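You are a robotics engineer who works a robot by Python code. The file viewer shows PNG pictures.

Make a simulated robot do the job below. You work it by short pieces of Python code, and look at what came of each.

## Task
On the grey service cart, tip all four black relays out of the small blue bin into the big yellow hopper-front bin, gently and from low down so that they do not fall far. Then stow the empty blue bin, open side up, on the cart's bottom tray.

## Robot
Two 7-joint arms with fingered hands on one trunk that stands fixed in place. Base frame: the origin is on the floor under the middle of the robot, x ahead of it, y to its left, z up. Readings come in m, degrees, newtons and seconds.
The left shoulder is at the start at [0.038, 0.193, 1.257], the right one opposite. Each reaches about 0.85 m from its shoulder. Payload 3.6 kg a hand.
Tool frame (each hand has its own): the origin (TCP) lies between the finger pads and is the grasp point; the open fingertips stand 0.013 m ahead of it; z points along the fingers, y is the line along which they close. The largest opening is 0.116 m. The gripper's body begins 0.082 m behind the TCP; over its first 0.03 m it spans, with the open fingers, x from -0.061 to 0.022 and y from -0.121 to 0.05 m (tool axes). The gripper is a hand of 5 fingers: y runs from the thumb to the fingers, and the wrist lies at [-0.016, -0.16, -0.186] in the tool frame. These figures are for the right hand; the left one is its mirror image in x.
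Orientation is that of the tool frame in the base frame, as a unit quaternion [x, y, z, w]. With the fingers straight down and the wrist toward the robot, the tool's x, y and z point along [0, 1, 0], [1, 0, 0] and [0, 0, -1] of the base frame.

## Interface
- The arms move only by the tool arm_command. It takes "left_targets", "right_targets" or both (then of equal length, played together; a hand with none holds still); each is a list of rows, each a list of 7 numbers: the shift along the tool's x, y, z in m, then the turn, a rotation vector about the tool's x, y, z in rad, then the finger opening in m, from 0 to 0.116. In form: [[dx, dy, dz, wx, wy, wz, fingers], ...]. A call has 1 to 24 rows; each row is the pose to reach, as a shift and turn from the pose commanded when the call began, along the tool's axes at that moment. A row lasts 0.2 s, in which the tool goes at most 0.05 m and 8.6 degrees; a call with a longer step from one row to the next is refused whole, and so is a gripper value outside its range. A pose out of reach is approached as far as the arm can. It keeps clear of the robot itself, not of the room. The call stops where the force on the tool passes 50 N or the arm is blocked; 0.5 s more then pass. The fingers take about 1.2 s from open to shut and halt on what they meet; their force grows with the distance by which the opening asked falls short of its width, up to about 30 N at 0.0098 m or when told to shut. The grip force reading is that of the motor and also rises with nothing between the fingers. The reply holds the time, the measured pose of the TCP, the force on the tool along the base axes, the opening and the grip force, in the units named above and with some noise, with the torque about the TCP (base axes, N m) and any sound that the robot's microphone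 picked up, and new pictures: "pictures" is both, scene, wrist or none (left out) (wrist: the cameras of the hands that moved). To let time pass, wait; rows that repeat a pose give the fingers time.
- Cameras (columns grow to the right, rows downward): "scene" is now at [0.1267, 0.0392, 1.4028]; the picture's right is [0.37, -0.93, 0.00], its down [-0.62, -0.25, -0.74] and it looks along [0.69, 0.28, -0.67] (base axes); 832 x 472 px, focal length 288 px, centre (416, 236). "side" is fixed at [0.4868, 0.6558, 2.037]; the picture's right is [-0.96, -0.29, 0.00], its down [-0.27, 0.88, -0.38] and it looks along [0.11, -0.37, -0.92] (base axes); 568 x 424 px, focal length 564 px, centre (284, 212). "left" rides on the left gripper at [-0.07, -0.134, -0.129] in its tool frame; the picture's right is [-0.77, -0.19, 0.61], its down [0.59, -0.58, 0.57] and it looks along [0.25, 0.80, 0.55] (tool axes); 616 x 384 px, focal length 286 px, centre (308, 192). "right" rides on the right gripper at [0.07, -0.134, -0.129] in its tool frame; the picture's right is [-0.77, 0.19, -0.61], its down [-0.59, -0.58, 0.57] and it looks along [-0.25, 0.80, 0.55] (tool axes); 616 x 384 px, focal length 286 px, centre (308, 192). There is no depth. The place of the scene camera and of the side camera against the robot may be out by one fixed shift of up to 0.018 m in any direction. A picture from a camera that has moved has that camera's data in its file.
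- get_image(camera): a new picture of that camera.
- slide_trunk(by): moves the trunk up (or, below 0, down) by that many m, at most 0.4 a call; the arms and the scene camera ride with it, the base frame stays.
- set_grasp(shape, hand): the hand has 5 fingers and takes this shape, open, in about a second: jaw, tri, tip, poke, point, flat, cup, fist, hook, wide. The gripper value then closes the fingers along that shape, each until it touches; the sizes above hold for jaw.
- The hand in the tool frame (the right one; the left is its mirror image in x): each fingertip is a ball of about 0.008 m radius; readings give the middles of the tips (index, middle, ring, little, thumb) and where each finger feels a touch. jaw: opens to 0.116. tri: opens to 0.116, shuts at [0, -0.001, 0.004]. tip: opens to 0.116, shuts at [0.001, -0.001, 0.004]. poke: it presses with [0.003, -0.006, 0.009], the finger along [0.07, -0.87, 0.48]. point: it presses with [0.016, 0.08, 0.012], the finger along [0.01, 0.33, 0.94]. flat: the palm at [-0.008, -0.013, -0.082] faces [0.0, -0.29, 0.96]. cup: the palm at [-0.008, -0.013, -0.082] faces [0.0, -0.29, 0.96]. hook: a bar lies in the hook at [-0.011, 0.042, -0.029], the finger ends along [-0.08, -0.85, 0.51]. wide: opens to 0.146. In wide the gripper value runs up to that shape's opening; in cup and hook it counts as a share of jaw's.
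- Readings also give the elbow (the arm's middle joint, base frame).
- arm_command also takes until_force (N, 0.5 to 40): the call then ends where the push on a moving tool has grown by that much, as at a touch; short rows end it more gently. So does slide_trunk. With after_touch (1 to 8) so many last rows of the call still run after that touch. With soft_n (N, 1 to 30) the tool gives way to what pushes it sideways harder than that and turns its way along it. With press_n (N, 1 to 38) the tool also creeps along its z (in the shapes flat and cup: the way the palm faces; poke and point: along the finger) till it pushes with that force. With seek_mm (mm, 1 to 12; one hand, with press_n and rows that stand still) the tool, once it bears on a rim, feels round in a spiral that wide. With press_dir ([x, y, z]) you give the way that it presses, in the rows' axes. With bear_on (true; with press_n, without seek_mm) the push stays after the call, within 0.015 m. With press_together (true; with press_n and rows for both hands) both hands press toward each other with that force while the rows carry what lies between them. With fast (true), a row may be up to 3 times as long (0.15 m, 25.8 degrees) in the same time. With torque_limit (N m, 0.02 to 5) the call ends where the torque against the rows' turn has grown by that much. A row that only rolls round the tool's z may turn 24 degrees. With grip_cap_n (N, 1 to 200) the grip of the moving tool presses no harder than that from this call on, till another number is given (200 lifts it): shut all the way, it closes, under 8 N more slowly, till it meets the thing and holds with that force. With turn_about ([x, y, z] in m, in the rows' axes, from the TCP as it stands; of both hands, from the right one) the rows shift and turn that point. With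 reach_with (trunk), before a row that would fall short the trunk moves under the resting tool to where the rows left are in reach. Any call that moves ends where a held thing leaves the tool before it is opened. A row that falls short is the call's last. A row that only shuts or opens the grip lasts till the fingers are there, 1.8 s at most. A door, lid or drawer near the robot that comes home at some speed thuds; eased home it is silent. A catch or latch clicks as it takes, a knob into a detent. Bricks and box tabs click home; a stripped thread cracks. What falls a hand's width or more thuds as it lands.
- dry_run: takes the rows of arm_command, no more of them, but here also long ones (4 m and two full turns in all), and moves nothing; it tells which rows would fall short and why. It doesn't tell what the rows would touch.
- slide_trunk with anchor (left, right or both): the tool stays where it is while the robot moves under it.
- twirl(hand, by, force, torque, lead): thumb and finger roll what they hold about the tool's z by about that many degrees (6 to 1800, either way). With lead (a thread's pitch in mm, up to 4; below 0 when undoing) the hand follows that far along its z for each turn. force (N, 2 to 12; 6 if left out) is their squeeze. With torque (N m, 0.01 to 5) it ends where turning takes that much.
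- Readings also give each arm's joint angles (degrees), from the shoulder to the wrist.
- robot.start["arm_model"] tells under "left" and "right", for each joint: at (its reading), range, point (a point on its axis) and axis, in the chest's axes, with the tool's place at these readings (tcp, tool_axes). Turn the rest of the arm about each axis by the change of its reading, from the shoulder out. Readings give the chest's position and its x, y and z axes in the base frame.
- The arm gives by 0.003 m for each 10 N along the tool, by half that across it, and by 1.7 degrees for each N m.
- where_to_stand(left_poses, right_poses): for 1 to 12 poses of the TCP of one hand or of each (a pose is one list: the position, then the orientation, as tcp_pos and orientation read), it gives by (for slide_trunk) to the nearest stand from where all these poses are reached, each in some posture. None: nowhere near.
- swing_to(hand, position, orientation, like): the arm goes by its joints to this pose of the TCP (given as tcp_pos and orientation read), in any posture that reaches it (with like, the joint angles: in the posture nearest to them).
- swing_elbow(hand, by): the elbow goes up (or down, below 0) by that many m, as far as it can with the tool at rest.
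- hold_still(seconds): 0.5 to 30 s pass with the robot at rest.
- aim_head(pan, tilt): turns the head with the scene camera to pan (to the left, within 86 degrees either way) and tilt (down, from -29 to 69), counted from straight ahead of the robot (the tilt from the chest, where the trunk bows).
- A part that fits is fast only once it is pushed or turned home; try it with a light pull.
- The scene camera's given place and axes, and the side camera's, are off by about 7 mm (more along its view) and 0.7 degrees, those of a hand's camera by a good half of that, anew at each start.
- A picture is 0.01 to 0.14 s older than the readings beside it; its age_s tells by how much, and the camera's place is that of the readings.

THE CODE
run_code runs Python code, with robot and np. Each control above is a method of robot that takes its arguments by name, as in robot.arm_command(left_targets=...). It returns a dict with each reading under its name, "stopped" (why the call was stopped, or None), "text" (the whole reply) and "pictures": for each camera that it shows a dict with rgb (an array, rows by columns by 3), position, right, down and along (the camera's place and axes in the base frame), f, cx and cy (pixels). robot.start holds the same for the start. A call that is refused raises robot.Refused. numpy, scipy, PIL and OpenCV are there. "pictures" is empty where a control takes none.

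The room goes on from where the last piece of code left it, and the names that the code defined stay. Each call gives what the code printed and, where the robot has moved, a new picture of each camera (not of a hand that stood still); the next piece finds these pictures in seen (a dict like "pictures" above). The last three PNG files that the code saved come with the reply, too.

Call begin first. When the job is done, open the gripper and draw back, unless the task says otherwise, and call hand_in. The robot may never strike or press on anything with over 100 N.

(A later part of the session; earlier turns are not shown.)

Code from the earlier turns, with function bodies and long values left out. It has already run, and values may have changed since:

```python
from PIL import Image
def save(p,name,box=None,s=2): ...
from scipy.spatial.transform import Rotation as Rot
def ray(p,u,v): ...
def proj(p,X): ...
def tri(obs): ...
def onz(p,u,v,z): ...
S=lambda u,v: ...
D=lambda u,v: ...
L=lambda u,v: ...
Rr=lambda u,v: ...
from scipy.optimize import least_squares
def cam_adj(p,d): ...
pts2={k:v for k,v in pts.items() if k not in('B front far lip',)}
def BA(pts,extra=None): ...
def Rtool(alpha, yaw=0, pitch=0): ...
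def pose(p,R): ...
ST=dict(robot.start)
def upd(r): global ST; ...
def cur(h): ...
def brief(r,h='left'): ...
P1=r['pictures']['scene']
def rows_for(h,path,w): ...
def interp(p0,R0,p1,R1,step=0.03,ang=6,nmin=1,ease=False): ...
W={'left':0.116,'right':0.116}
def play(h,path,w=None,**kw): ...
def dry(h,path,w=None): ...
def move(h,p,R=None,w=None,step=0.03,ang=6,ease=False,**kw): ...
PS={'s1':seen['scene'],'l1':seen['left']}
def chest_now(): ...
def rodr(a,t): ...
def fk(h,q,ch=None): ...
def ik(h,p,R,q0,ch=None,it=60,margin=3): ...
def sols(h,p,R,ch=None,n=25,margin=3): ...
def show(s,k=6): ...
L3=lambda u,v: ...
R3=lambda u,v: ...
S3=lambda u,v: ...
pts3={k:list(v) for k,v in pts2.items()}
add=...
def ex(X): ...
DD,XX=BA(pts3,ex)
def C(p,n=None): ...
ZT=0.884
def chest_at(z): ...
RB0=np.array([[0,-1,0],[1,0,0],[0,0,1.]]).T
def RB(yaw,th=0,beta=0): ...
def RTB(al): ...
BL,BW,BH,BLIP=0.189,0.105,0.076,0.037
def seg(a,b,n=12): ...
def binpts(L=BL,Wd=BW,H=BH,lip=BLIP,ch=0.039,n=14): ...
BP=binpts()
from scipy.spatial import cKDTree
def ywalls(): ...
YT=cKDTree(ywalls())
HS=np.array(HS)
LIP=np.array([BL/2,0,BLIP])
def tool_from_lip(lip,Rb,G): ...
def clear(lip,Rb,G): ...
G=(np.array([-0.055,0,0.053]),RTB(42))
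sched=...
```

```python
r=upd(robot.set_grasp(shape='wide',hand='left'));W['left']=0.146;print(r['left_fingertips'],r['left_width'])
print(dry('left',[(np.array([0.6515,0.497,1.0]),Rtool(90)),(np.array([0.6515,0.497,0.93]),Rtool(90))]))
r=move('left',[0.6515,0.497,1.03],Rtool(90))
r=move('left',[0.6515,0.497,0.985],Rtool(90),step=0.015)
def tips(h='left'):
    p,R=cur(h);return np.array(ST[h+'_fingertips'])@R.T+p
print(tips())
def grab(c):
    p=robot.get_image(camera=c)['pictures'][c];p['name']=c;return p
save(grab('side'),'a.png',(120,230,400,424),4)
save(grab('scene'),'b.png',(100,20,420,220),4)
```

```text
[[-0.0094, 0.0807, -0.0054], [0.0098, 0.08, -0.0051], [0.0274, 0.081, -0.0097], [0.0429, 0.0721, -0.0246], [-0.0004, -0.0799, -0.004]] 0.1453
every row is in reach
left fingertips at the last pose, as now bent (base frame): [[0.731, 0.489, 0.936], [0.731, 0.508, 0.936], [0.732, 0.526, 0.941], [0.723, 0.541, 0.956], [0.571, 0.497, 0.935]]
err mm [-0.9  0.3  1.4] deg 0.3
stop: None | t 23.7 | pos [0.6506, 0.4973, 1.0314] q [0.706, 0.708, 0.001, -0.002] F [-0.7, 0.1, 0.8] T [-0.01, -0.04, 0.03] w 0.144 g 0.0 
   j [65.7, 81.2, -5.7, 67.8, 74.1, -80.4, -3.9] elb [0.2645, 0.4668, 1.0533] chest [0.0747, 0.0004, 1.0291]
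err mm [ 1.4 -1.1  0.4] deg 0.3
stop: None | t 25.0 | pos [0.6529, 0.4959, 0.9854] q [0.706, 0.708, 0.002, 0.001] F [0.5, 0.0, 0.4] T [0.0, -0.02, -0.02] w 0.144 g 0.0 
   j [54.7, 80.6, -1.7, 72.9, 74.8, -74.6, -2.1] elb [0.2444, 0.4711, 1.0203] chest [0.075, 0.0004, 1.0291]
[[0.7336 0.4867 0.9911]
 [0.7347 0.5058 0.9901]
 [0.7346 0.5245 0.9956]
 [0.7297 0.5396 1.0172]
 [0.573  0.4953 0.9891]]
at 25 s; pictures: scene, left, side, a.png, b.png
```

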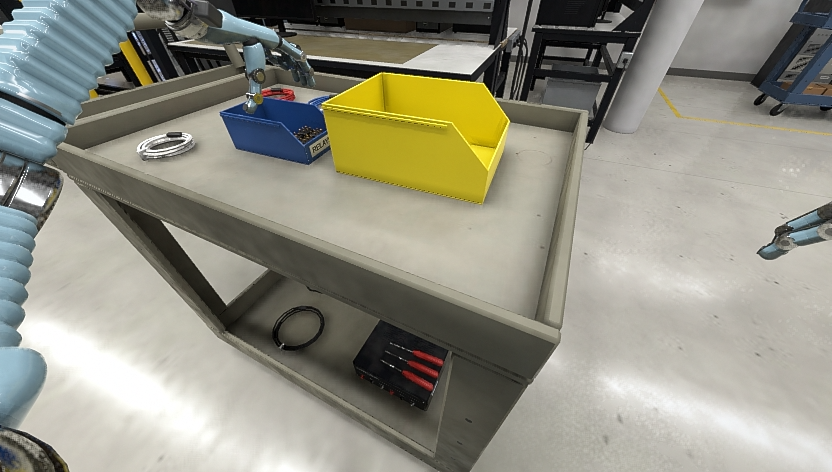

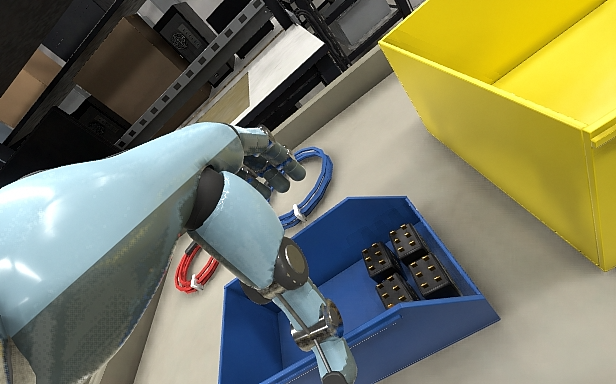

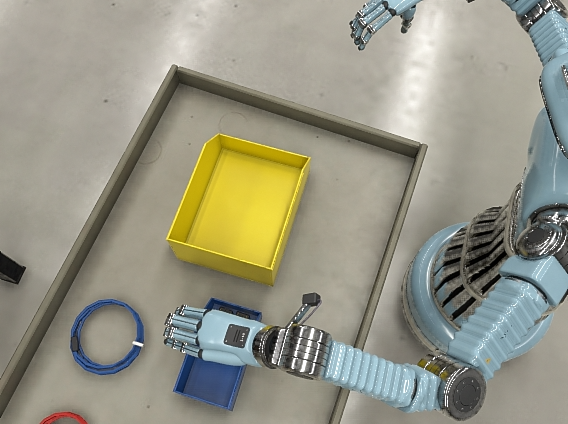

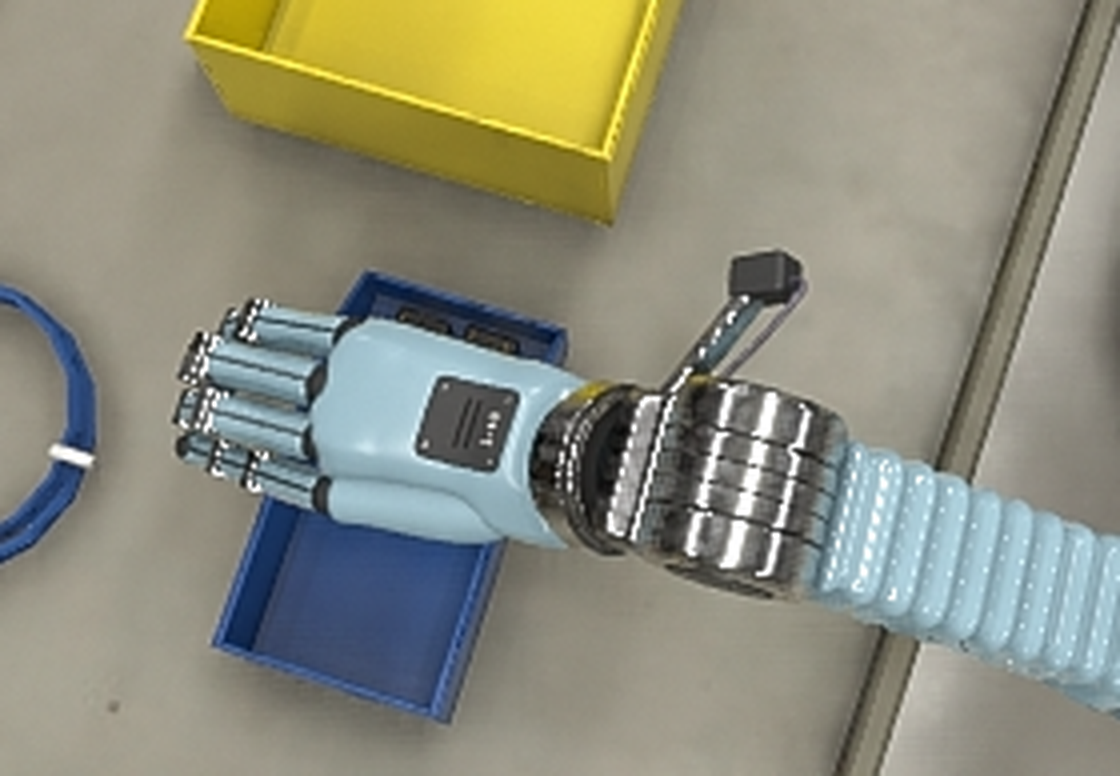

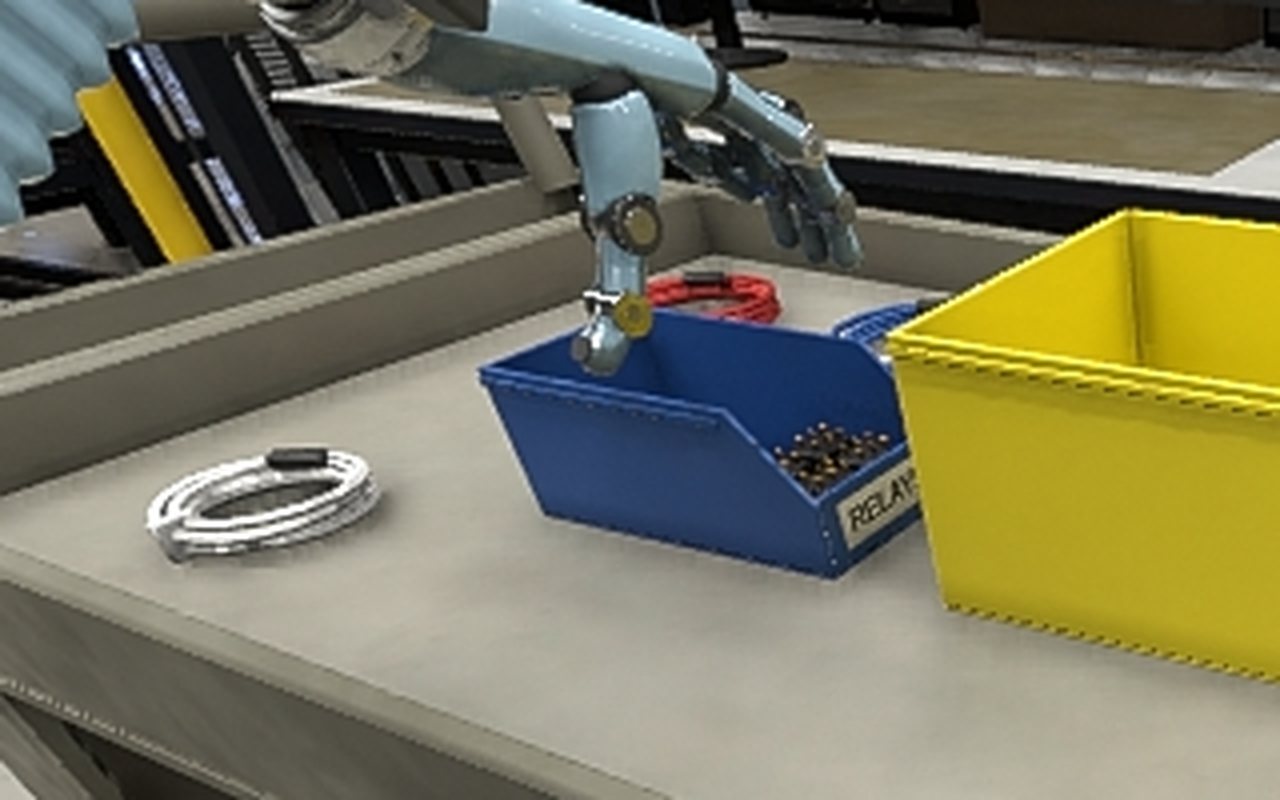

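```python
from PIL import ImageDraw
def binedges(L=BL,Wd=BW,H=BH,lip=BLIP,ch=0.039):
    pr=[(-L/2,0),(L/2,0),(L/2,lip),(L/2-ch,H),(-L/2,H)];o=[]
    for s in(-1,1):
        for i in range(5):
            a,b=pr[i],pr[(i+1)%5];o.append([[a[0],s*Wd/2,a[1]],[b[0],s*Wd/2,b[1]]])
    for i in(0,1,2,4):o.append([[pr[i][0],-Wd/2,pr[i][1]],[pr[i][0],Wd/2,pr[i][1]]])
    return np.array(o)
BE=binedges()
def overlay(p,name,o,Rb,box=None,s=3,marks=None,cn=None):
    c=C(p,cn);im=Image.fromarray(p['rgb']);box=box or(0,0,im.width,im.height)
    im=im.crop(box);im=im.resize((im.width*s,im.height*s),Image.LANCZOS);d=ImageDraw.Draw(im)
    f=lambda X:tuple((proj(c,X)-box[:2])*s)
    if o is not None:
        for a,b in BE:d.line([f(o+Rb@a),f(o+Rb@b)],fill=(255,0,0),width=1)
    if marks is not None:
        for m in marks:
            x,y=f(m);d.ellipse([x-3,y-3,x+3,y+3],outline=(0,255,0))
    im.save(name)
Bo=np.array([0.6515,0.5185,ZT]);Br=RB(0)
overlay(grab('left'),'a.png',Bo,Br,(180,100,616,384),3,tips())
r=move('left',[0.6515,0.497,0.930],Rtool(90),step=0.008,until_force=5)
overlay(grab('left'),'b.png',Bo,Br,(180,100,616,384),3,tips())
```

```text
err mm [-0.2  2.6  0.8] deg 0.36
stop: None | t 27.8 | pos [0.6513, 0.4996, 0.9308] q [0.706, 0.708, -0.002, -0.002] F [-1.9, 0.7, 0.7] T [-0.01, 0.05, -0.02] w 0.1459 g 0.0 
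   j [45.5, 78.5, 0.9, 75.7, 74.3, -69.0, -1.8] elb [0.2297, 0.478, 0.991] chest [0.0748, 0.0004, 1.0291]
at 28 s; pictures: scene, left, side, a.png, b.png
```

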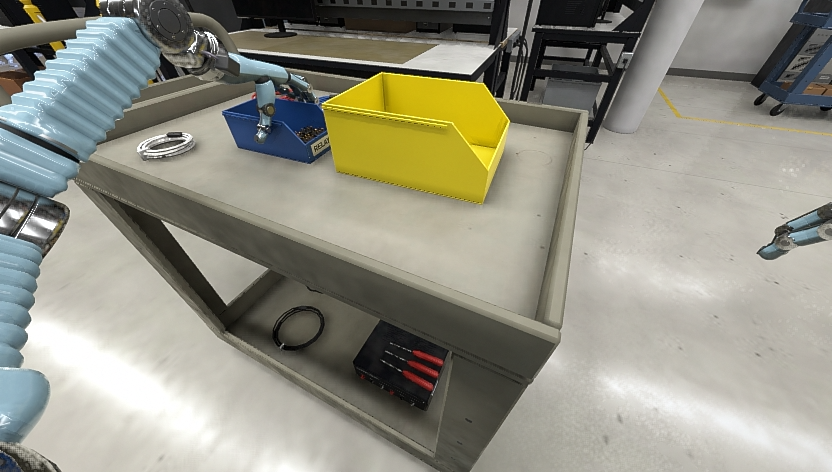

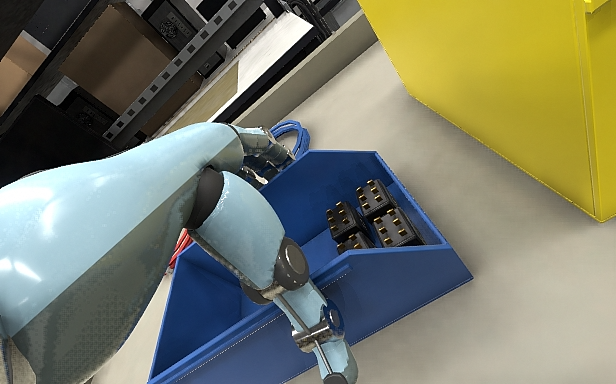

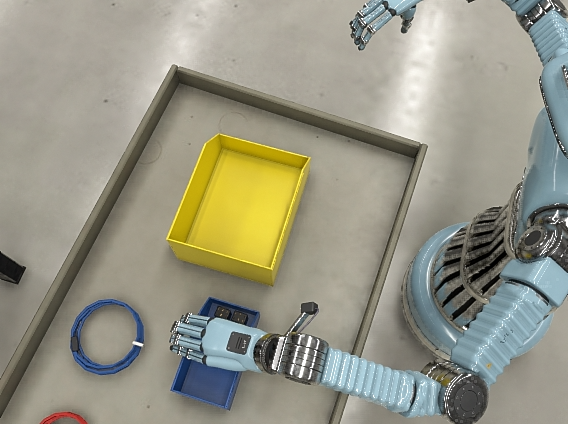

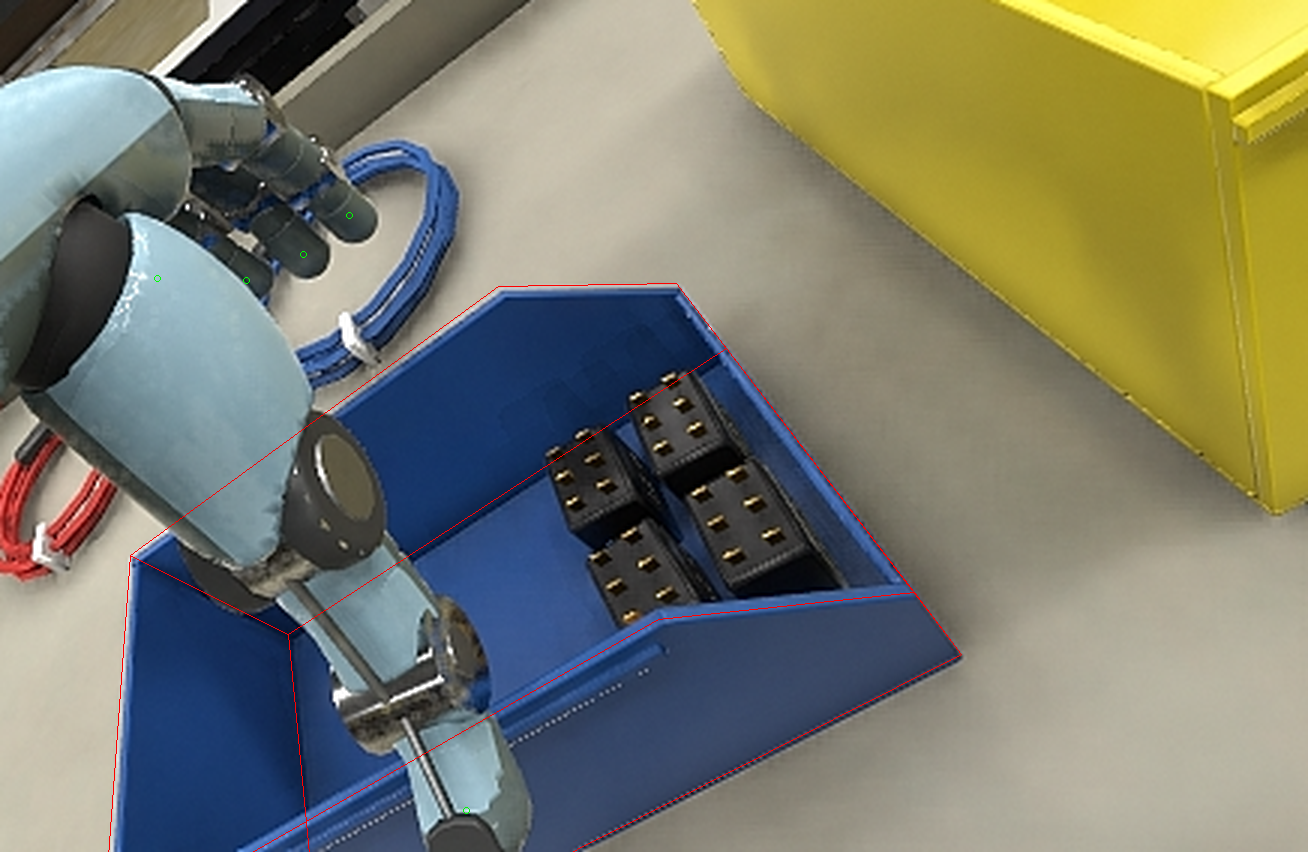

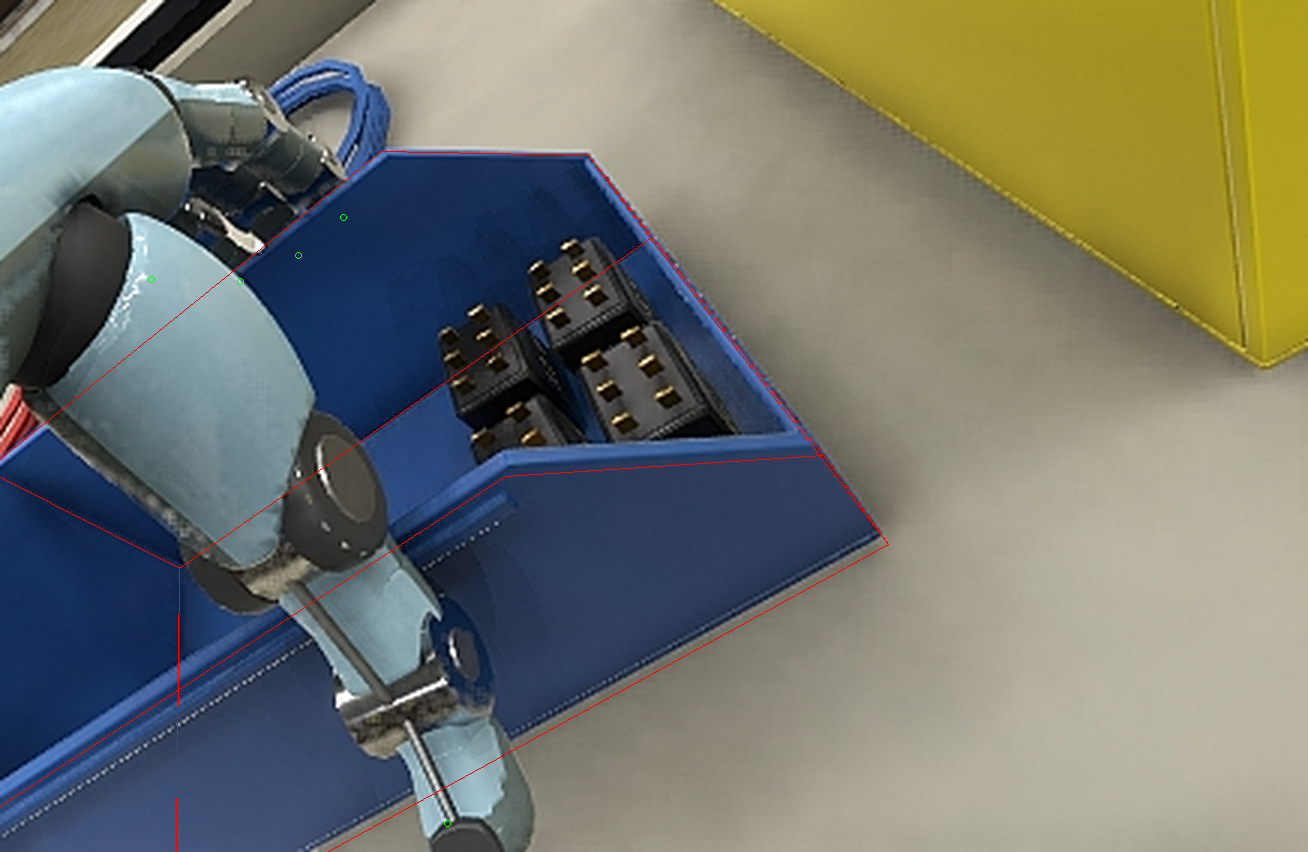

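```python
print(r['text'])
r=move('left',[0.6505,0.497,0.985],Rtool(90),step=0.006)
pl=grab('left');ps=grab('scene')
overlay(pl,'a.png',Bo,Br,(180,100,616,384),3,tips())
overlay(ps,'b.png',Bo,Br,(180,0,360,170),7,tips())
```

```text
time_s: 27.8
left_tcp_pos: [0.6513, 0.4996, 0.9308]
left_orientation: [0.706, 0.708, -0.002, -0.002]
left_contact_force: [-1.9, 0.7, 0.7]
left_ft_torque: [-0.01, 0.05, -0.02]
left_width: 0.1459
left_gripper_force: 0.0
left_shape: wide
left_fingertips: [[-0.0094, 0.0807, -0.0054], [0.0097, 0.0818, -0.0043], [0.0284, 0.0818, -0.0098], [0.0435, 0.0771, -0.0314], [0.001, -0.081, -0.0043]]
left_touch: [-, -, -, -, [-0.0046, -0.0488, -0.0283]]
left_joint angles: [45.5, 78.5, 0.9, 75.7, 74.3, -69.0, -1.8]
left_elbow: [0.2297, 0.478, 0.991]
right_tcp_pos: [0.5199, -0.3005, 0.9211]
right_orientation: [0.382, 0.92, 0.082, 0.033]
right_contact_force: [0.3, 0.0, -0.6]
right_ft_torque: [-0.01, 0.05, -0.03]
right_width: 0.1157
right_gripper_force: 0.1
right_shape: jaw
right_fingertips: [[0.0089, 0.0664, 0.0046], [-0.0107, 0.066, 0.0055], [-0.0285, 0.0657, 0.0], [-0.0442, 0.0666, -0.0196], [0.0006, -0.067, 0.004]]
right_joint angles: [18.3, 67.2, 27.8, 109.5, 101.4, -73.1, -25.2]
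right_elbow: [0.1578, -0.4785, 0.9131]
left joints allow a turn about the tool's z of: [30.0, -100.0]
trunk travel left (down, up): [-0.22, 0.542]
chest position: [0.0748, 0.0004, 1.0291]
chest axes: [[0.9691, 0.0002, -0.2468], [-0.0003, 1.0, 0.0], [0.2468, 0.0001, 0.9691]]
head pan, tilt: [22.1, 42.1]
err mm [-0.9 -1.6 -2.3] deg 0.57
stop: None | t 30.3 | pos [0.6496, 0.4954, 0.9827] q [0.709, 0.705, 0.001, 0.004] F [-0.6, -0.5, -0.3] T [0.01, 0.01, 0.01] w 0.1457 g 0.1 
   j [53.6, 80.5, -0.6, 73.1, 75.4, -74.5, -2.5] elb [0.2432, 0.4738, 1.018] chest [0.075, 0.0005, 1.029]
at 30 s; pictures: scene, left, side, a.png, b.png
```

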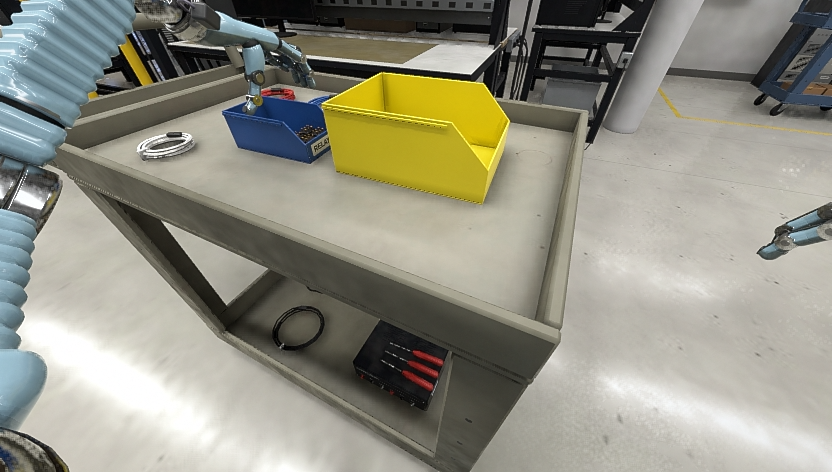

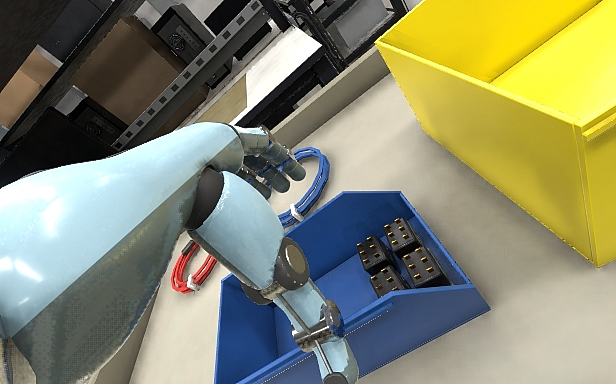

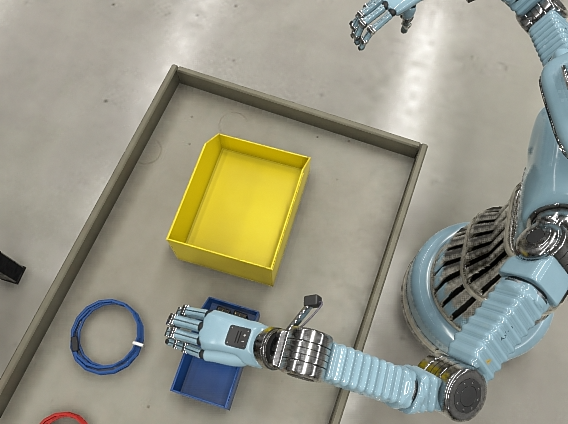

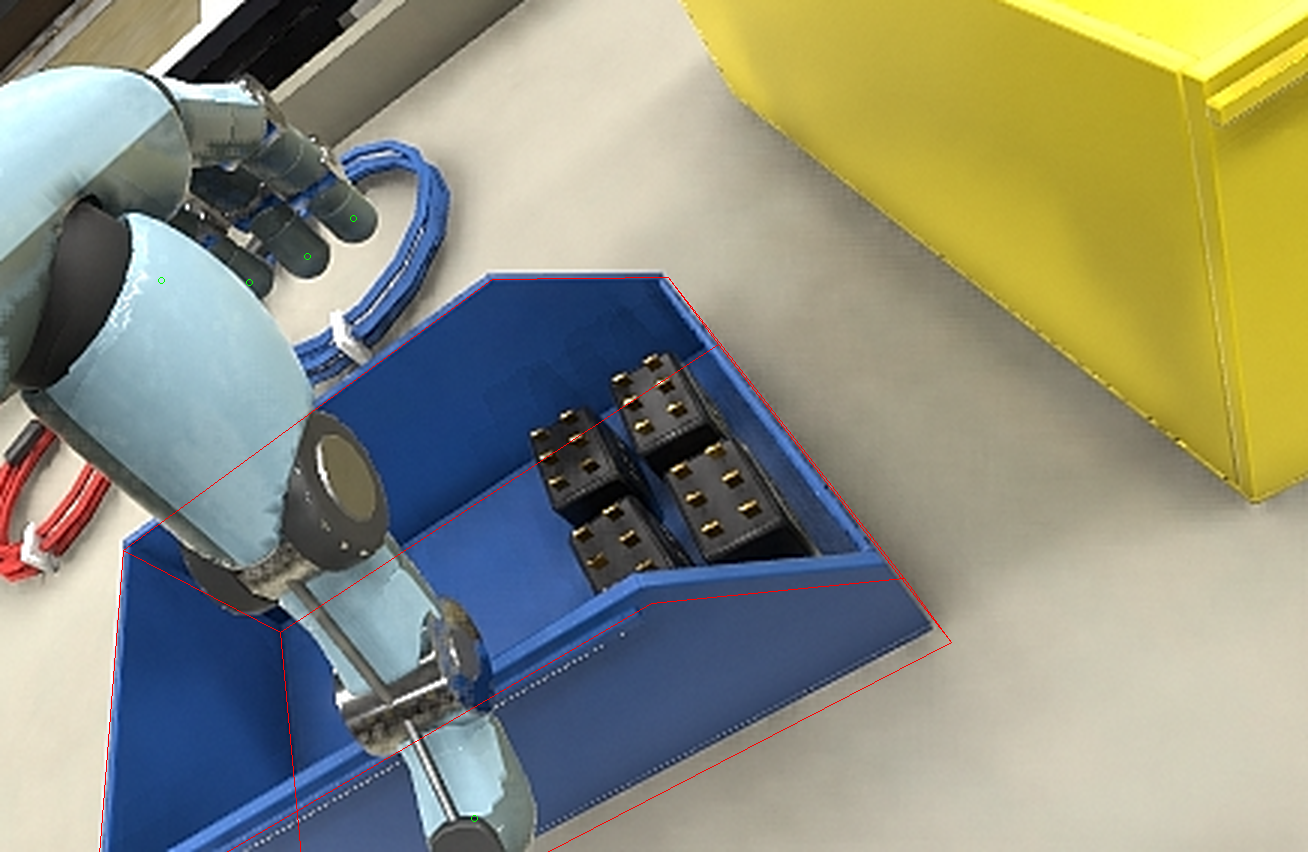

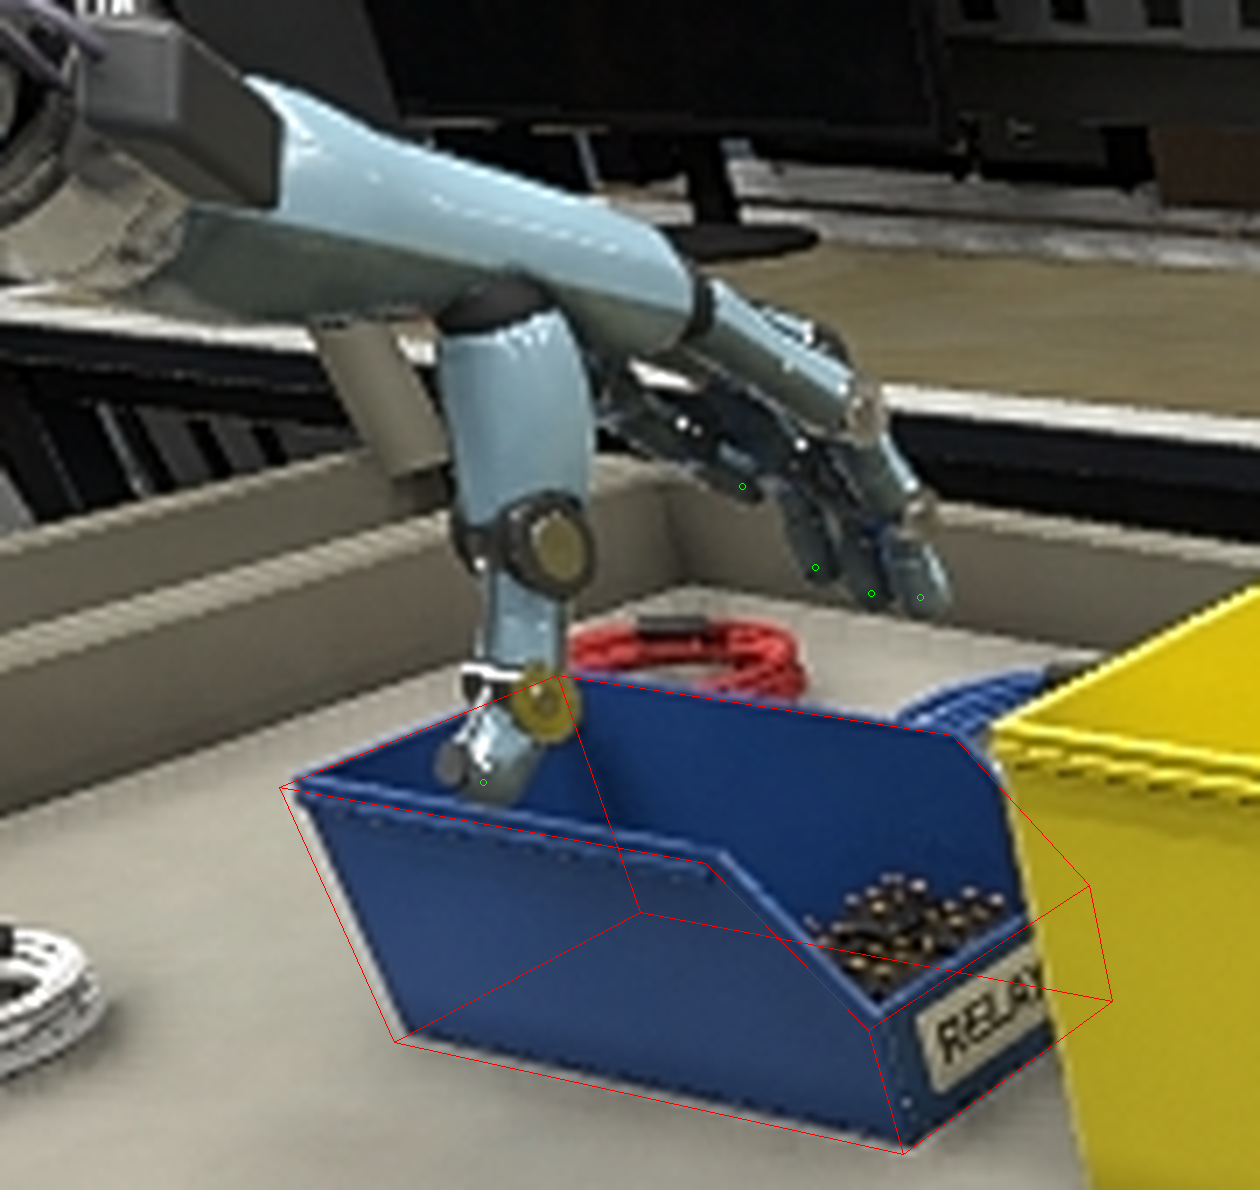

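```python
p,R=cur('left')
for nm,a,b in [('upper',(348,478),(557,547)),('lower',(464,655),(548,700)),('base',(75,290),(497,305))]:
    X,res=tri([(C(pl),180+a[0]/3,100+a[1]/3),(C(ps),180+b[0]/7,b[1]/7)]);print(nm,R.T@(X-p),res)
# show the hand side-on to the head camera
Rv=Rtool(90,65,10);pv=np.array([0.50,0.33,1.08])
print(dry('left',[(np.array([0.64,0.49,1.06]),Rtool(90)),(pv,Rv)]))
show(sols('left',pv,Rv))
Rv=Rtool(90,-60,0);pv=np.array([0.52,0.22,1.08]);print(dry('left',[(np.array([0.64,0.49,1.06]),Rtool(90)),(pv,Rv)]))
show(sols('left',pv,Rv))
```

```text
upper [-0.0196 -0.0525 -0.0509] [[0.0, -1.6], [-0.3, 0.2]]
lower [-0.0142 -0.0656 -0.0201] [[0.2, -1.5], [-0.4, 0.1]]
base [-0.0136 -0.0419 -0.0956] [[-2.3, -5.5], [-0.4, 1.4]]
every row is in reach
left fingertips at the last pose, as now bent (base frame): [[0.542, 0.397, 1.1], [0.525, 0.406, 1.1], [0.509, 0.413, 1.105], [0.491, 0.412, 1.125], [0.467, 0.258, 1.071]]
[  88.   -0.   24.  120.  -82. -112.  -12.] elb [0.41 0.1  0.95] wr [0.41 0.16 1.24]
[  88.   -1.   24.  120.  -82. -112.  -12.] elb [0.41 0.1  0.95] wr [0.4  0.16 1.24]
[  88.   -1.   25.  120.  -83. -111.  -12.] elb [0.41 0.1  0.95] wr [0.41 0.16 1.24]
[  92.   -9.   32.  121.  -88. -101.  -13.] elb [0.39 0.06 0.97] wr [0.4  0.16 1.24]
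[ 96. -14.  38. 121.  89.  95. 167.] elb [0.38 0.03 0.98] wr [0.41 0.16 1.24]
[ 161.   81. -121.  121.   79. -112.  115.] elb [0.23 0.39 1.26] wr [0.41 0.16 1.24]
[  -5.  144.   42.  114.   87. -102.  111.] elb [0.19 0.36 1.27] wr [0.4  0.16 1.24]
every row is in reach
left fingertips at the last pose, as now bent (base frame): [[0.553, 0.146, 1.086], [0.57, 0.155, 1.086], [0.586, 0.163, 1.091], [0.598, 0.175, 1.112], [0.481, 0.289, 1.085]]
[  73.   59.   13.   95.   97. -112.  -11.] elb [0.34 0.4  1.  ] wr [0.45 0.37 1.27]
[  73.   60.   12.   95.   98. -111.  -11.] elb [0.34 0.41 1.  ] wr [0.45 0.37 1.27]
[ 75.  87. -18.  95. 122. -83. -21.] elb [0.25 0.47 1.09] wr [0.45 0.37 1.27]
[ 91.  96. -44.  96. -48.  74. 152.] elb [0.22 0.47 1.13] wr [0.45 0.37 1.27]
[ -9. 126.  39.  89. 157. -64. -47.] elb [0.18 0.43 1.2 ] wr [0.45 0.37 1.27]
[ -5. 128.  32.  89. 161. -63. -49.] elb [0.18 0.43 1.21] wr [0.45 0.37 1.27]
[  7. 143.   5.  90.   5.  61. 113.] elb [0.16 0.38 1.27] wr [0.45 0.37 1.27]
at 30 s; pictures: scene, side
```

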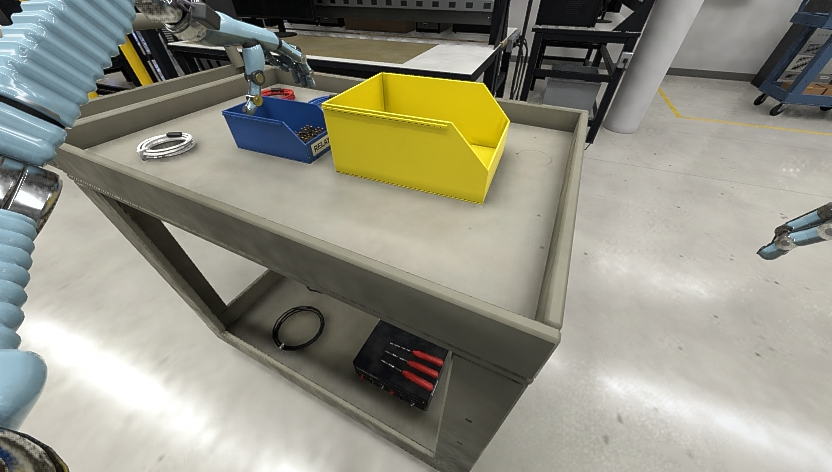

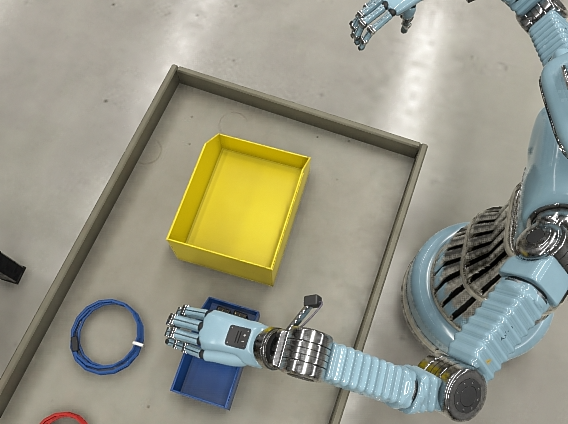

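```python
r=move('left',[0.63,0.49,1.07],Rtool(90))
r=move('left',pv,Rv)
upd(robot.aim_head(pan=30,tilt=0))
def setw(w,h='left',**kw):
    W[h]=w;return upd(robot.arm_command(**{h+'_targets':[[0,0,0,0,0,0,w]]*2},**kw))
def rectify(pc,xoff=0.0,h='left',s=3000):
    import cv2
    p,R=cur(h);c=C(pc)
    ys=np.arange(-0.10,0.10,1/s);zs=np.arange(-0.12,0.03,1/s);Y,Z=np.meshgrid(ys,zs)
    X=p+R[:,0]*xoff+Y[...,None]*R[:,1]+Z[...,None]*R[:,2];d=X-c['position'];zz=d@c['along']
    u=c['cx']+c['f']*(d@c['right'])/zz-.5;v=c['cy']+c['f']*(d@c['down'])/zz-.5
    im=Image.fromarray(cv2.remap(pc['rgb'],u.astype('f4'),v.astype('f4'),cv2.INTER_CUBIC));dr=ImageDraw.Draw(im)
    for y in(-0.0525,0,0.0525):dr.line([((y+.1)*s,0),((y+.1)*s,im.height)],fill=(255,0,0))
    for z in(0,-.02,-.04,-.06,-.08):dr.line([(0,(z+.12)*s),(im.width,(z+.12)*s)],fill=(0,255,0))
    return im
ims=[]
for w in(0.146,0.125,0.105):
    r=setw(w);print(w,r['left_width'],r['left_fingertips']);ims.append(rectify(grab('scene'),-0.008))
r=upd(robot.set_grasp(shape='jaw',hand='left'))
for w in(0.116,0.105,0.004):
    r=setw(w);print(w,r['left_width'],r['left_fingertips']);ims.append(rectify(grab('scene'),-0.008))
M=Image.new('RGB',(1800,900))
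for i,im in enumerate(ims):M.paste(im,(600*(i%3),450*(i//3)))
M.save('a.png')
```

```text
err mm [ 1.2 -0.8 -1. ] deg 0.54
stop: None | t 31.4 | pos [0.6312, 0.4892, 1.069] q [0.706, 0.709, -0.003, -0.003] F [-0.6, 0.6, 0.0] T [0.01, 0.04, -0.01] w 0.1457 g 0.0 
   j [69.8, 83.4, -5.3, 69.2, 74.7, -86.0, -2.2] elb [0.2573, 0.4644, 1.0638] chest [0.0751, 0.0005, 1.029]
err mm [-1.1  1.5  2.6] deg 0.62
stop: None | t 34.0 | pos [0.5189, 0.2215, 1.0826] q [0.966, 0.257, 0.005, -0.001] F [-0.4, 0.0, -0.5] T [-0.02, 0.0, -0.02] w 0.1457 g 0.1 
   j [72.3, 73.1, 0.6, 94.7, 108.5, -98.4, -14.4] elb [0.2993, 0.4427, 1.0361] chest [0.076, 0.0005, 1.0249]
0.146 0.1457 [[-0.0094, 0.0807, -0.0054], [0.0097, 0.0818, -0.0043], [0.0284, 0.0818, -0.0098], [0.0435, 0.0771, -0.0314], [0.0, -0.0798, -0.0037]]
0.125 0.1251 [[-0.0085, 0.0688, 0.0029], [0.0097, 0.0709, 0.0012], [0.0279, 0.0715, -0.0029], [0.0454, 0.0694, -0.0225], [-0.0002, -0.0688, 0.0037]]
0.105 0.1066 [[-0.0091, 0.0598, 0.0049], [0.0098, 0.0594, 0.0052], [0.0273, 0.061, -0.0004], [0.0437, 0.0642, -0.0168], [-0.0001, -0.0613, 0.0044]]
0.116 0.1159 [[-0.0094, 0.0663, 0.0057], [0.0101, 0.0651, 0.0052], [0.0271, 0.0659, 0.0003], [0.0435, 0.0651, -0.0197], [0.0006, -0.0673, 0.0032]]
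0.105 0.1047 [[-0.0088, 0.0607, 0.0053], [0.0106, 0.0611, 0.0051], [0.028, 0.061, 0.0001], [0.0441, 0.0639, -0.0172], [-0.0001, -0.0611, 0.0029]]
0.004 0.0058 [[-0.008, 0.008, 0.0046], [0.0097, 0.0092, 0.0045], [0.0273, 0.0105, -0.0012], [0.0437, 0.0133, -0.0167], [-0.0002, -0.0092, 0.0027]]
at 46 s; pictures: scene, left, side, a.png
```

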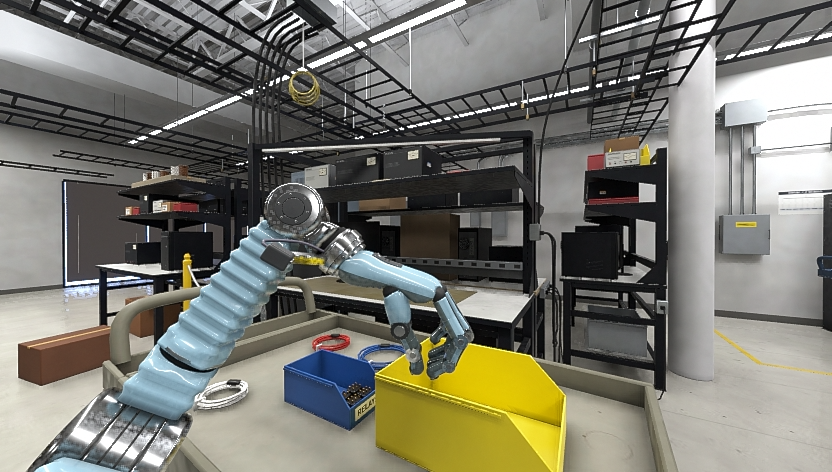

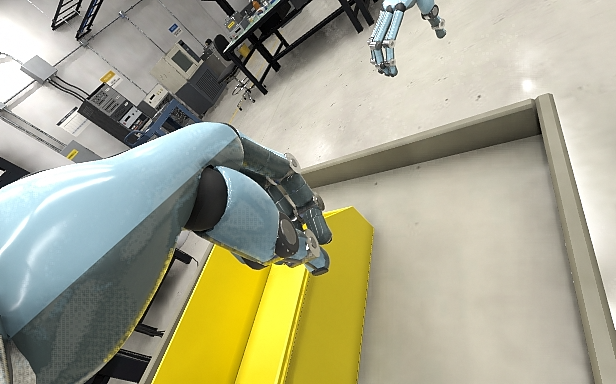

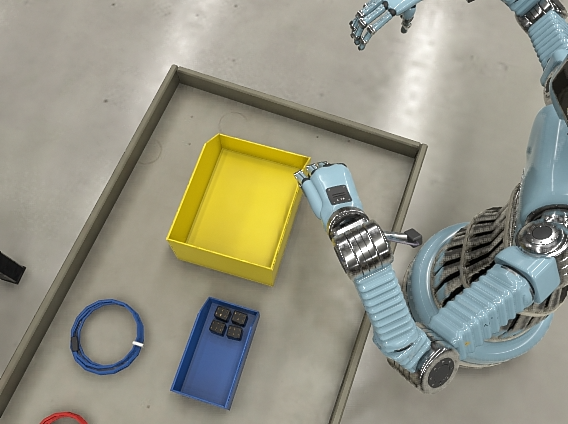

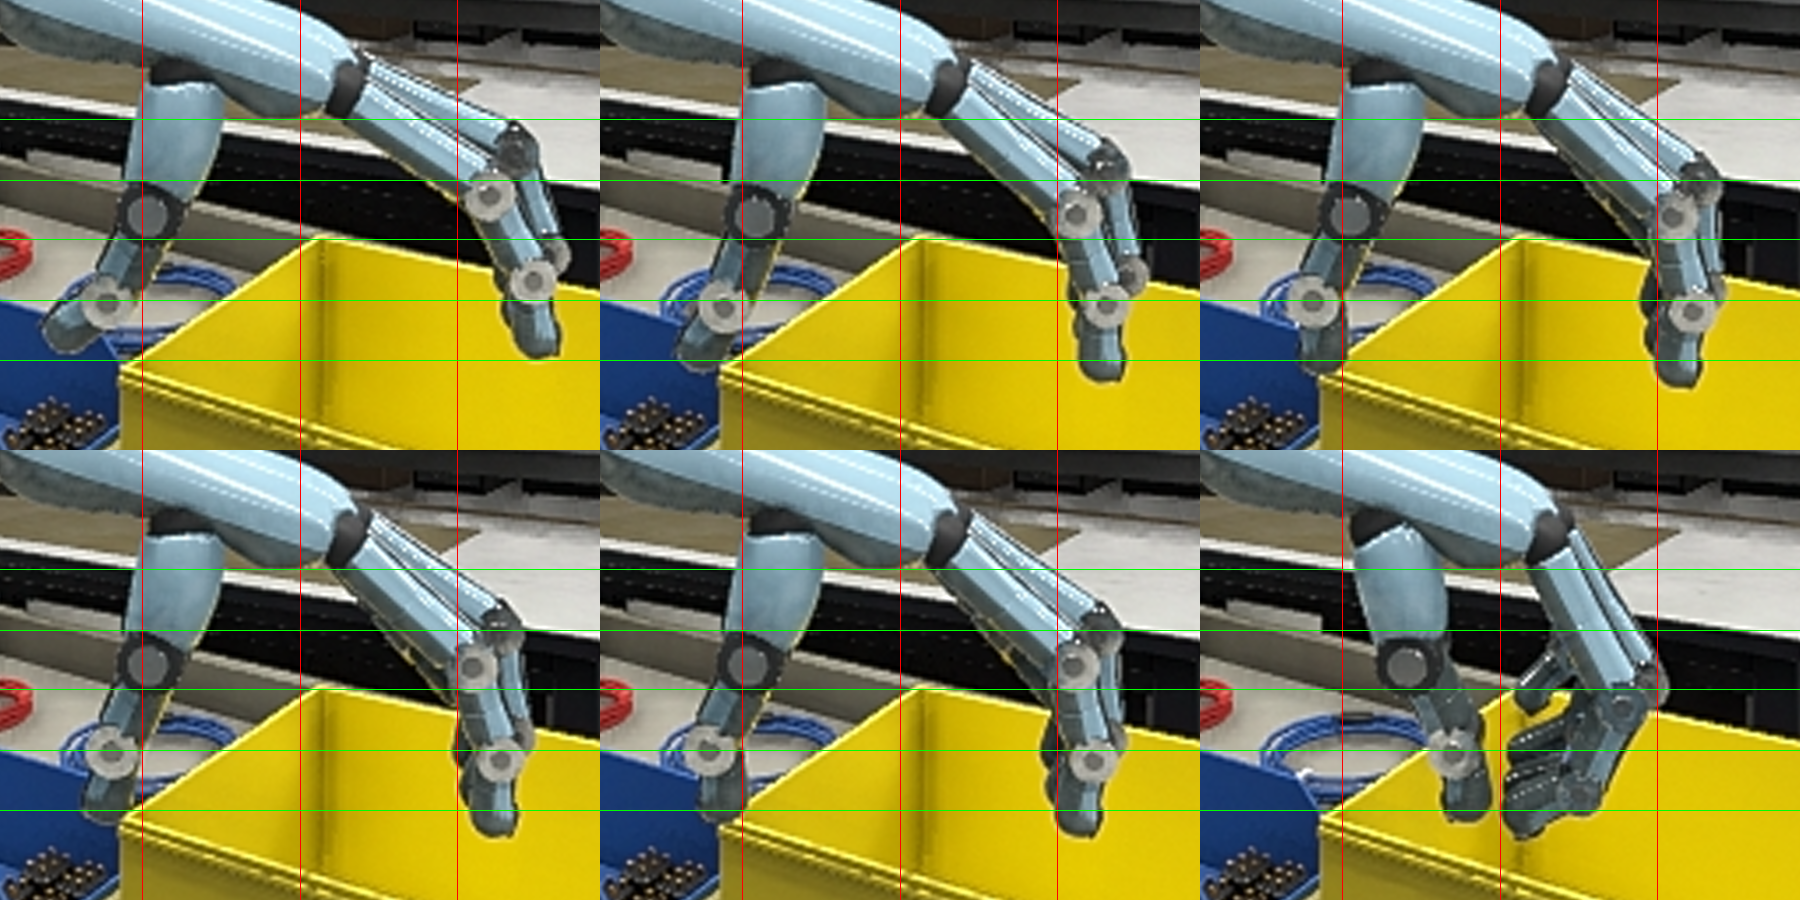

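```python
CN={'bnt':[-BL/2,-BW/2,BH],'bft':[-BL/2,BW/2,BH],'bnb':[-BL/2,-BW/2,0],'bfb':[-BL/2,BW/2,0],'fnl':[BL/2,-BW/2,BLIP],'ffl':[BL/2,BW/2,BLIP],'fnb':[BL/2,-BW/2,0],'ffb':[BL/2,BW/2,0],'nc':[BL/2-.039,-BW/2,BH],'fc':[BL/2-.039,BW/2,BH]}
def fitbin(obs,o0,R0,free=False):
    def pr(x):
        if free:return o0+x[:3],Rot.from_rotvec(x[3:]).as_matrix()@R0
        return o0+[x[0],x[1],0],Rot.from_rotvec([0,0,x[2]]).as_matrix()@R0
    def f(x):
        o,R=pr(x);return np.concatenate([proj(c,o+R@CN[k])-[u,v] for c,k,u,v in obs])
    s=least_squares(f,np.zeros(6 if free else 3));o,R=pr(s.x)
    print('bin',o,'yaw,roll,tilt',np.round(Rot.from_matrix(RB0.T@R).as_euler('ZXY',degrees=True),1),'res',np.round(s.fun,1));return o,R
c=C(pl);cs=C(ps)
obs=[(c,k,180+u/3,100+v/3) for k,u,v in[('fc',487,273),('ffl',664,272),('fnl',884,560),('fnb',931,627),('nc',640,585),('bft',122,545)]]
obs+=[(cs,k,180+u/7,v/7) for k,u,v in[('bnt',292,779),('bnb',405,1035),('fnb',908,1147),('fnl',876,1014),('nc',720,852)]]
Bo,Br=fitbin(obs,Bo,Br);fitbin(obs,Bo,Br,True)
r=upd(robot.set_grasp(shape='wide',hand='left'));W['left']=0.146
upd(robot.aim_head(pan=35,tilt=20))
r=move('left',[0.63,0.49,1.07],Rtool(90))
r=move('left',[Bo[0]-0.003,0.497,0.99],Rtool(90),step=0.02)
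```

```text
bin [0.6559 0.5194 0.884 ] yaw,roll,tilt [0.1 0.  0. ] res [-0.6 -0.  -1.6 -0.3  0.7  0.5  0.9 -0.4 -0.6  0.  -0.  -1.2 -0.3  0.5 -0.2  0.2  0.6  0.   0.2  1.2 -0.6  0.7]
bin [0.6556 0.5195 0.8838] yaw,roll,tilt [ 0.2 -0.4  0.1] res [-0.4  0.2 -1.4  0.2  0.6  0.4  1.  -0.1 -0.7 -0.5  0.2 -1.1 -0.3  0.3 -0.5  0.1  0.5  0.   0.2  1.2 -0.5  0.6]
err mm [-1.7 -1.1 -1.9] deg 0.44
stop: None | t 50.4 | pos [0.6283, 0.4889, 1.0681] q [0.709, 0.706, -0.003, 0.001] F [-0.3, -0.8, 0.3] T [0.04, -0.03, 0.0] w 0.1416 g 0.0 
   j [69.6, 84.2, -5.2, 69.4, 76.0, -85.7, -2.3] elb [0.2574, 0.4659, 1.0628] chest [0.0759, 0.0005, 1.0249]
err mm [ 2.5  0.2 -0.7] deg 0.48
stop: None | t 51.9 | pos [0.6554, 0.4972, 0.9893] q [0.706, 0.709, 0.002, -0.003] F [0.4, -0.4, 0.7] T [0.0, 0.0, 0.02] w 0.1416 g 0.0 
   j [57.7, 80.6, -2.9, 71.4, 74.4, -75.9, -2.7] elb [0.2541, 0.4733, 1.0243] chest [0.076, 0.0005, 1.025]
at 52 s; pictures: scene, left, side
```

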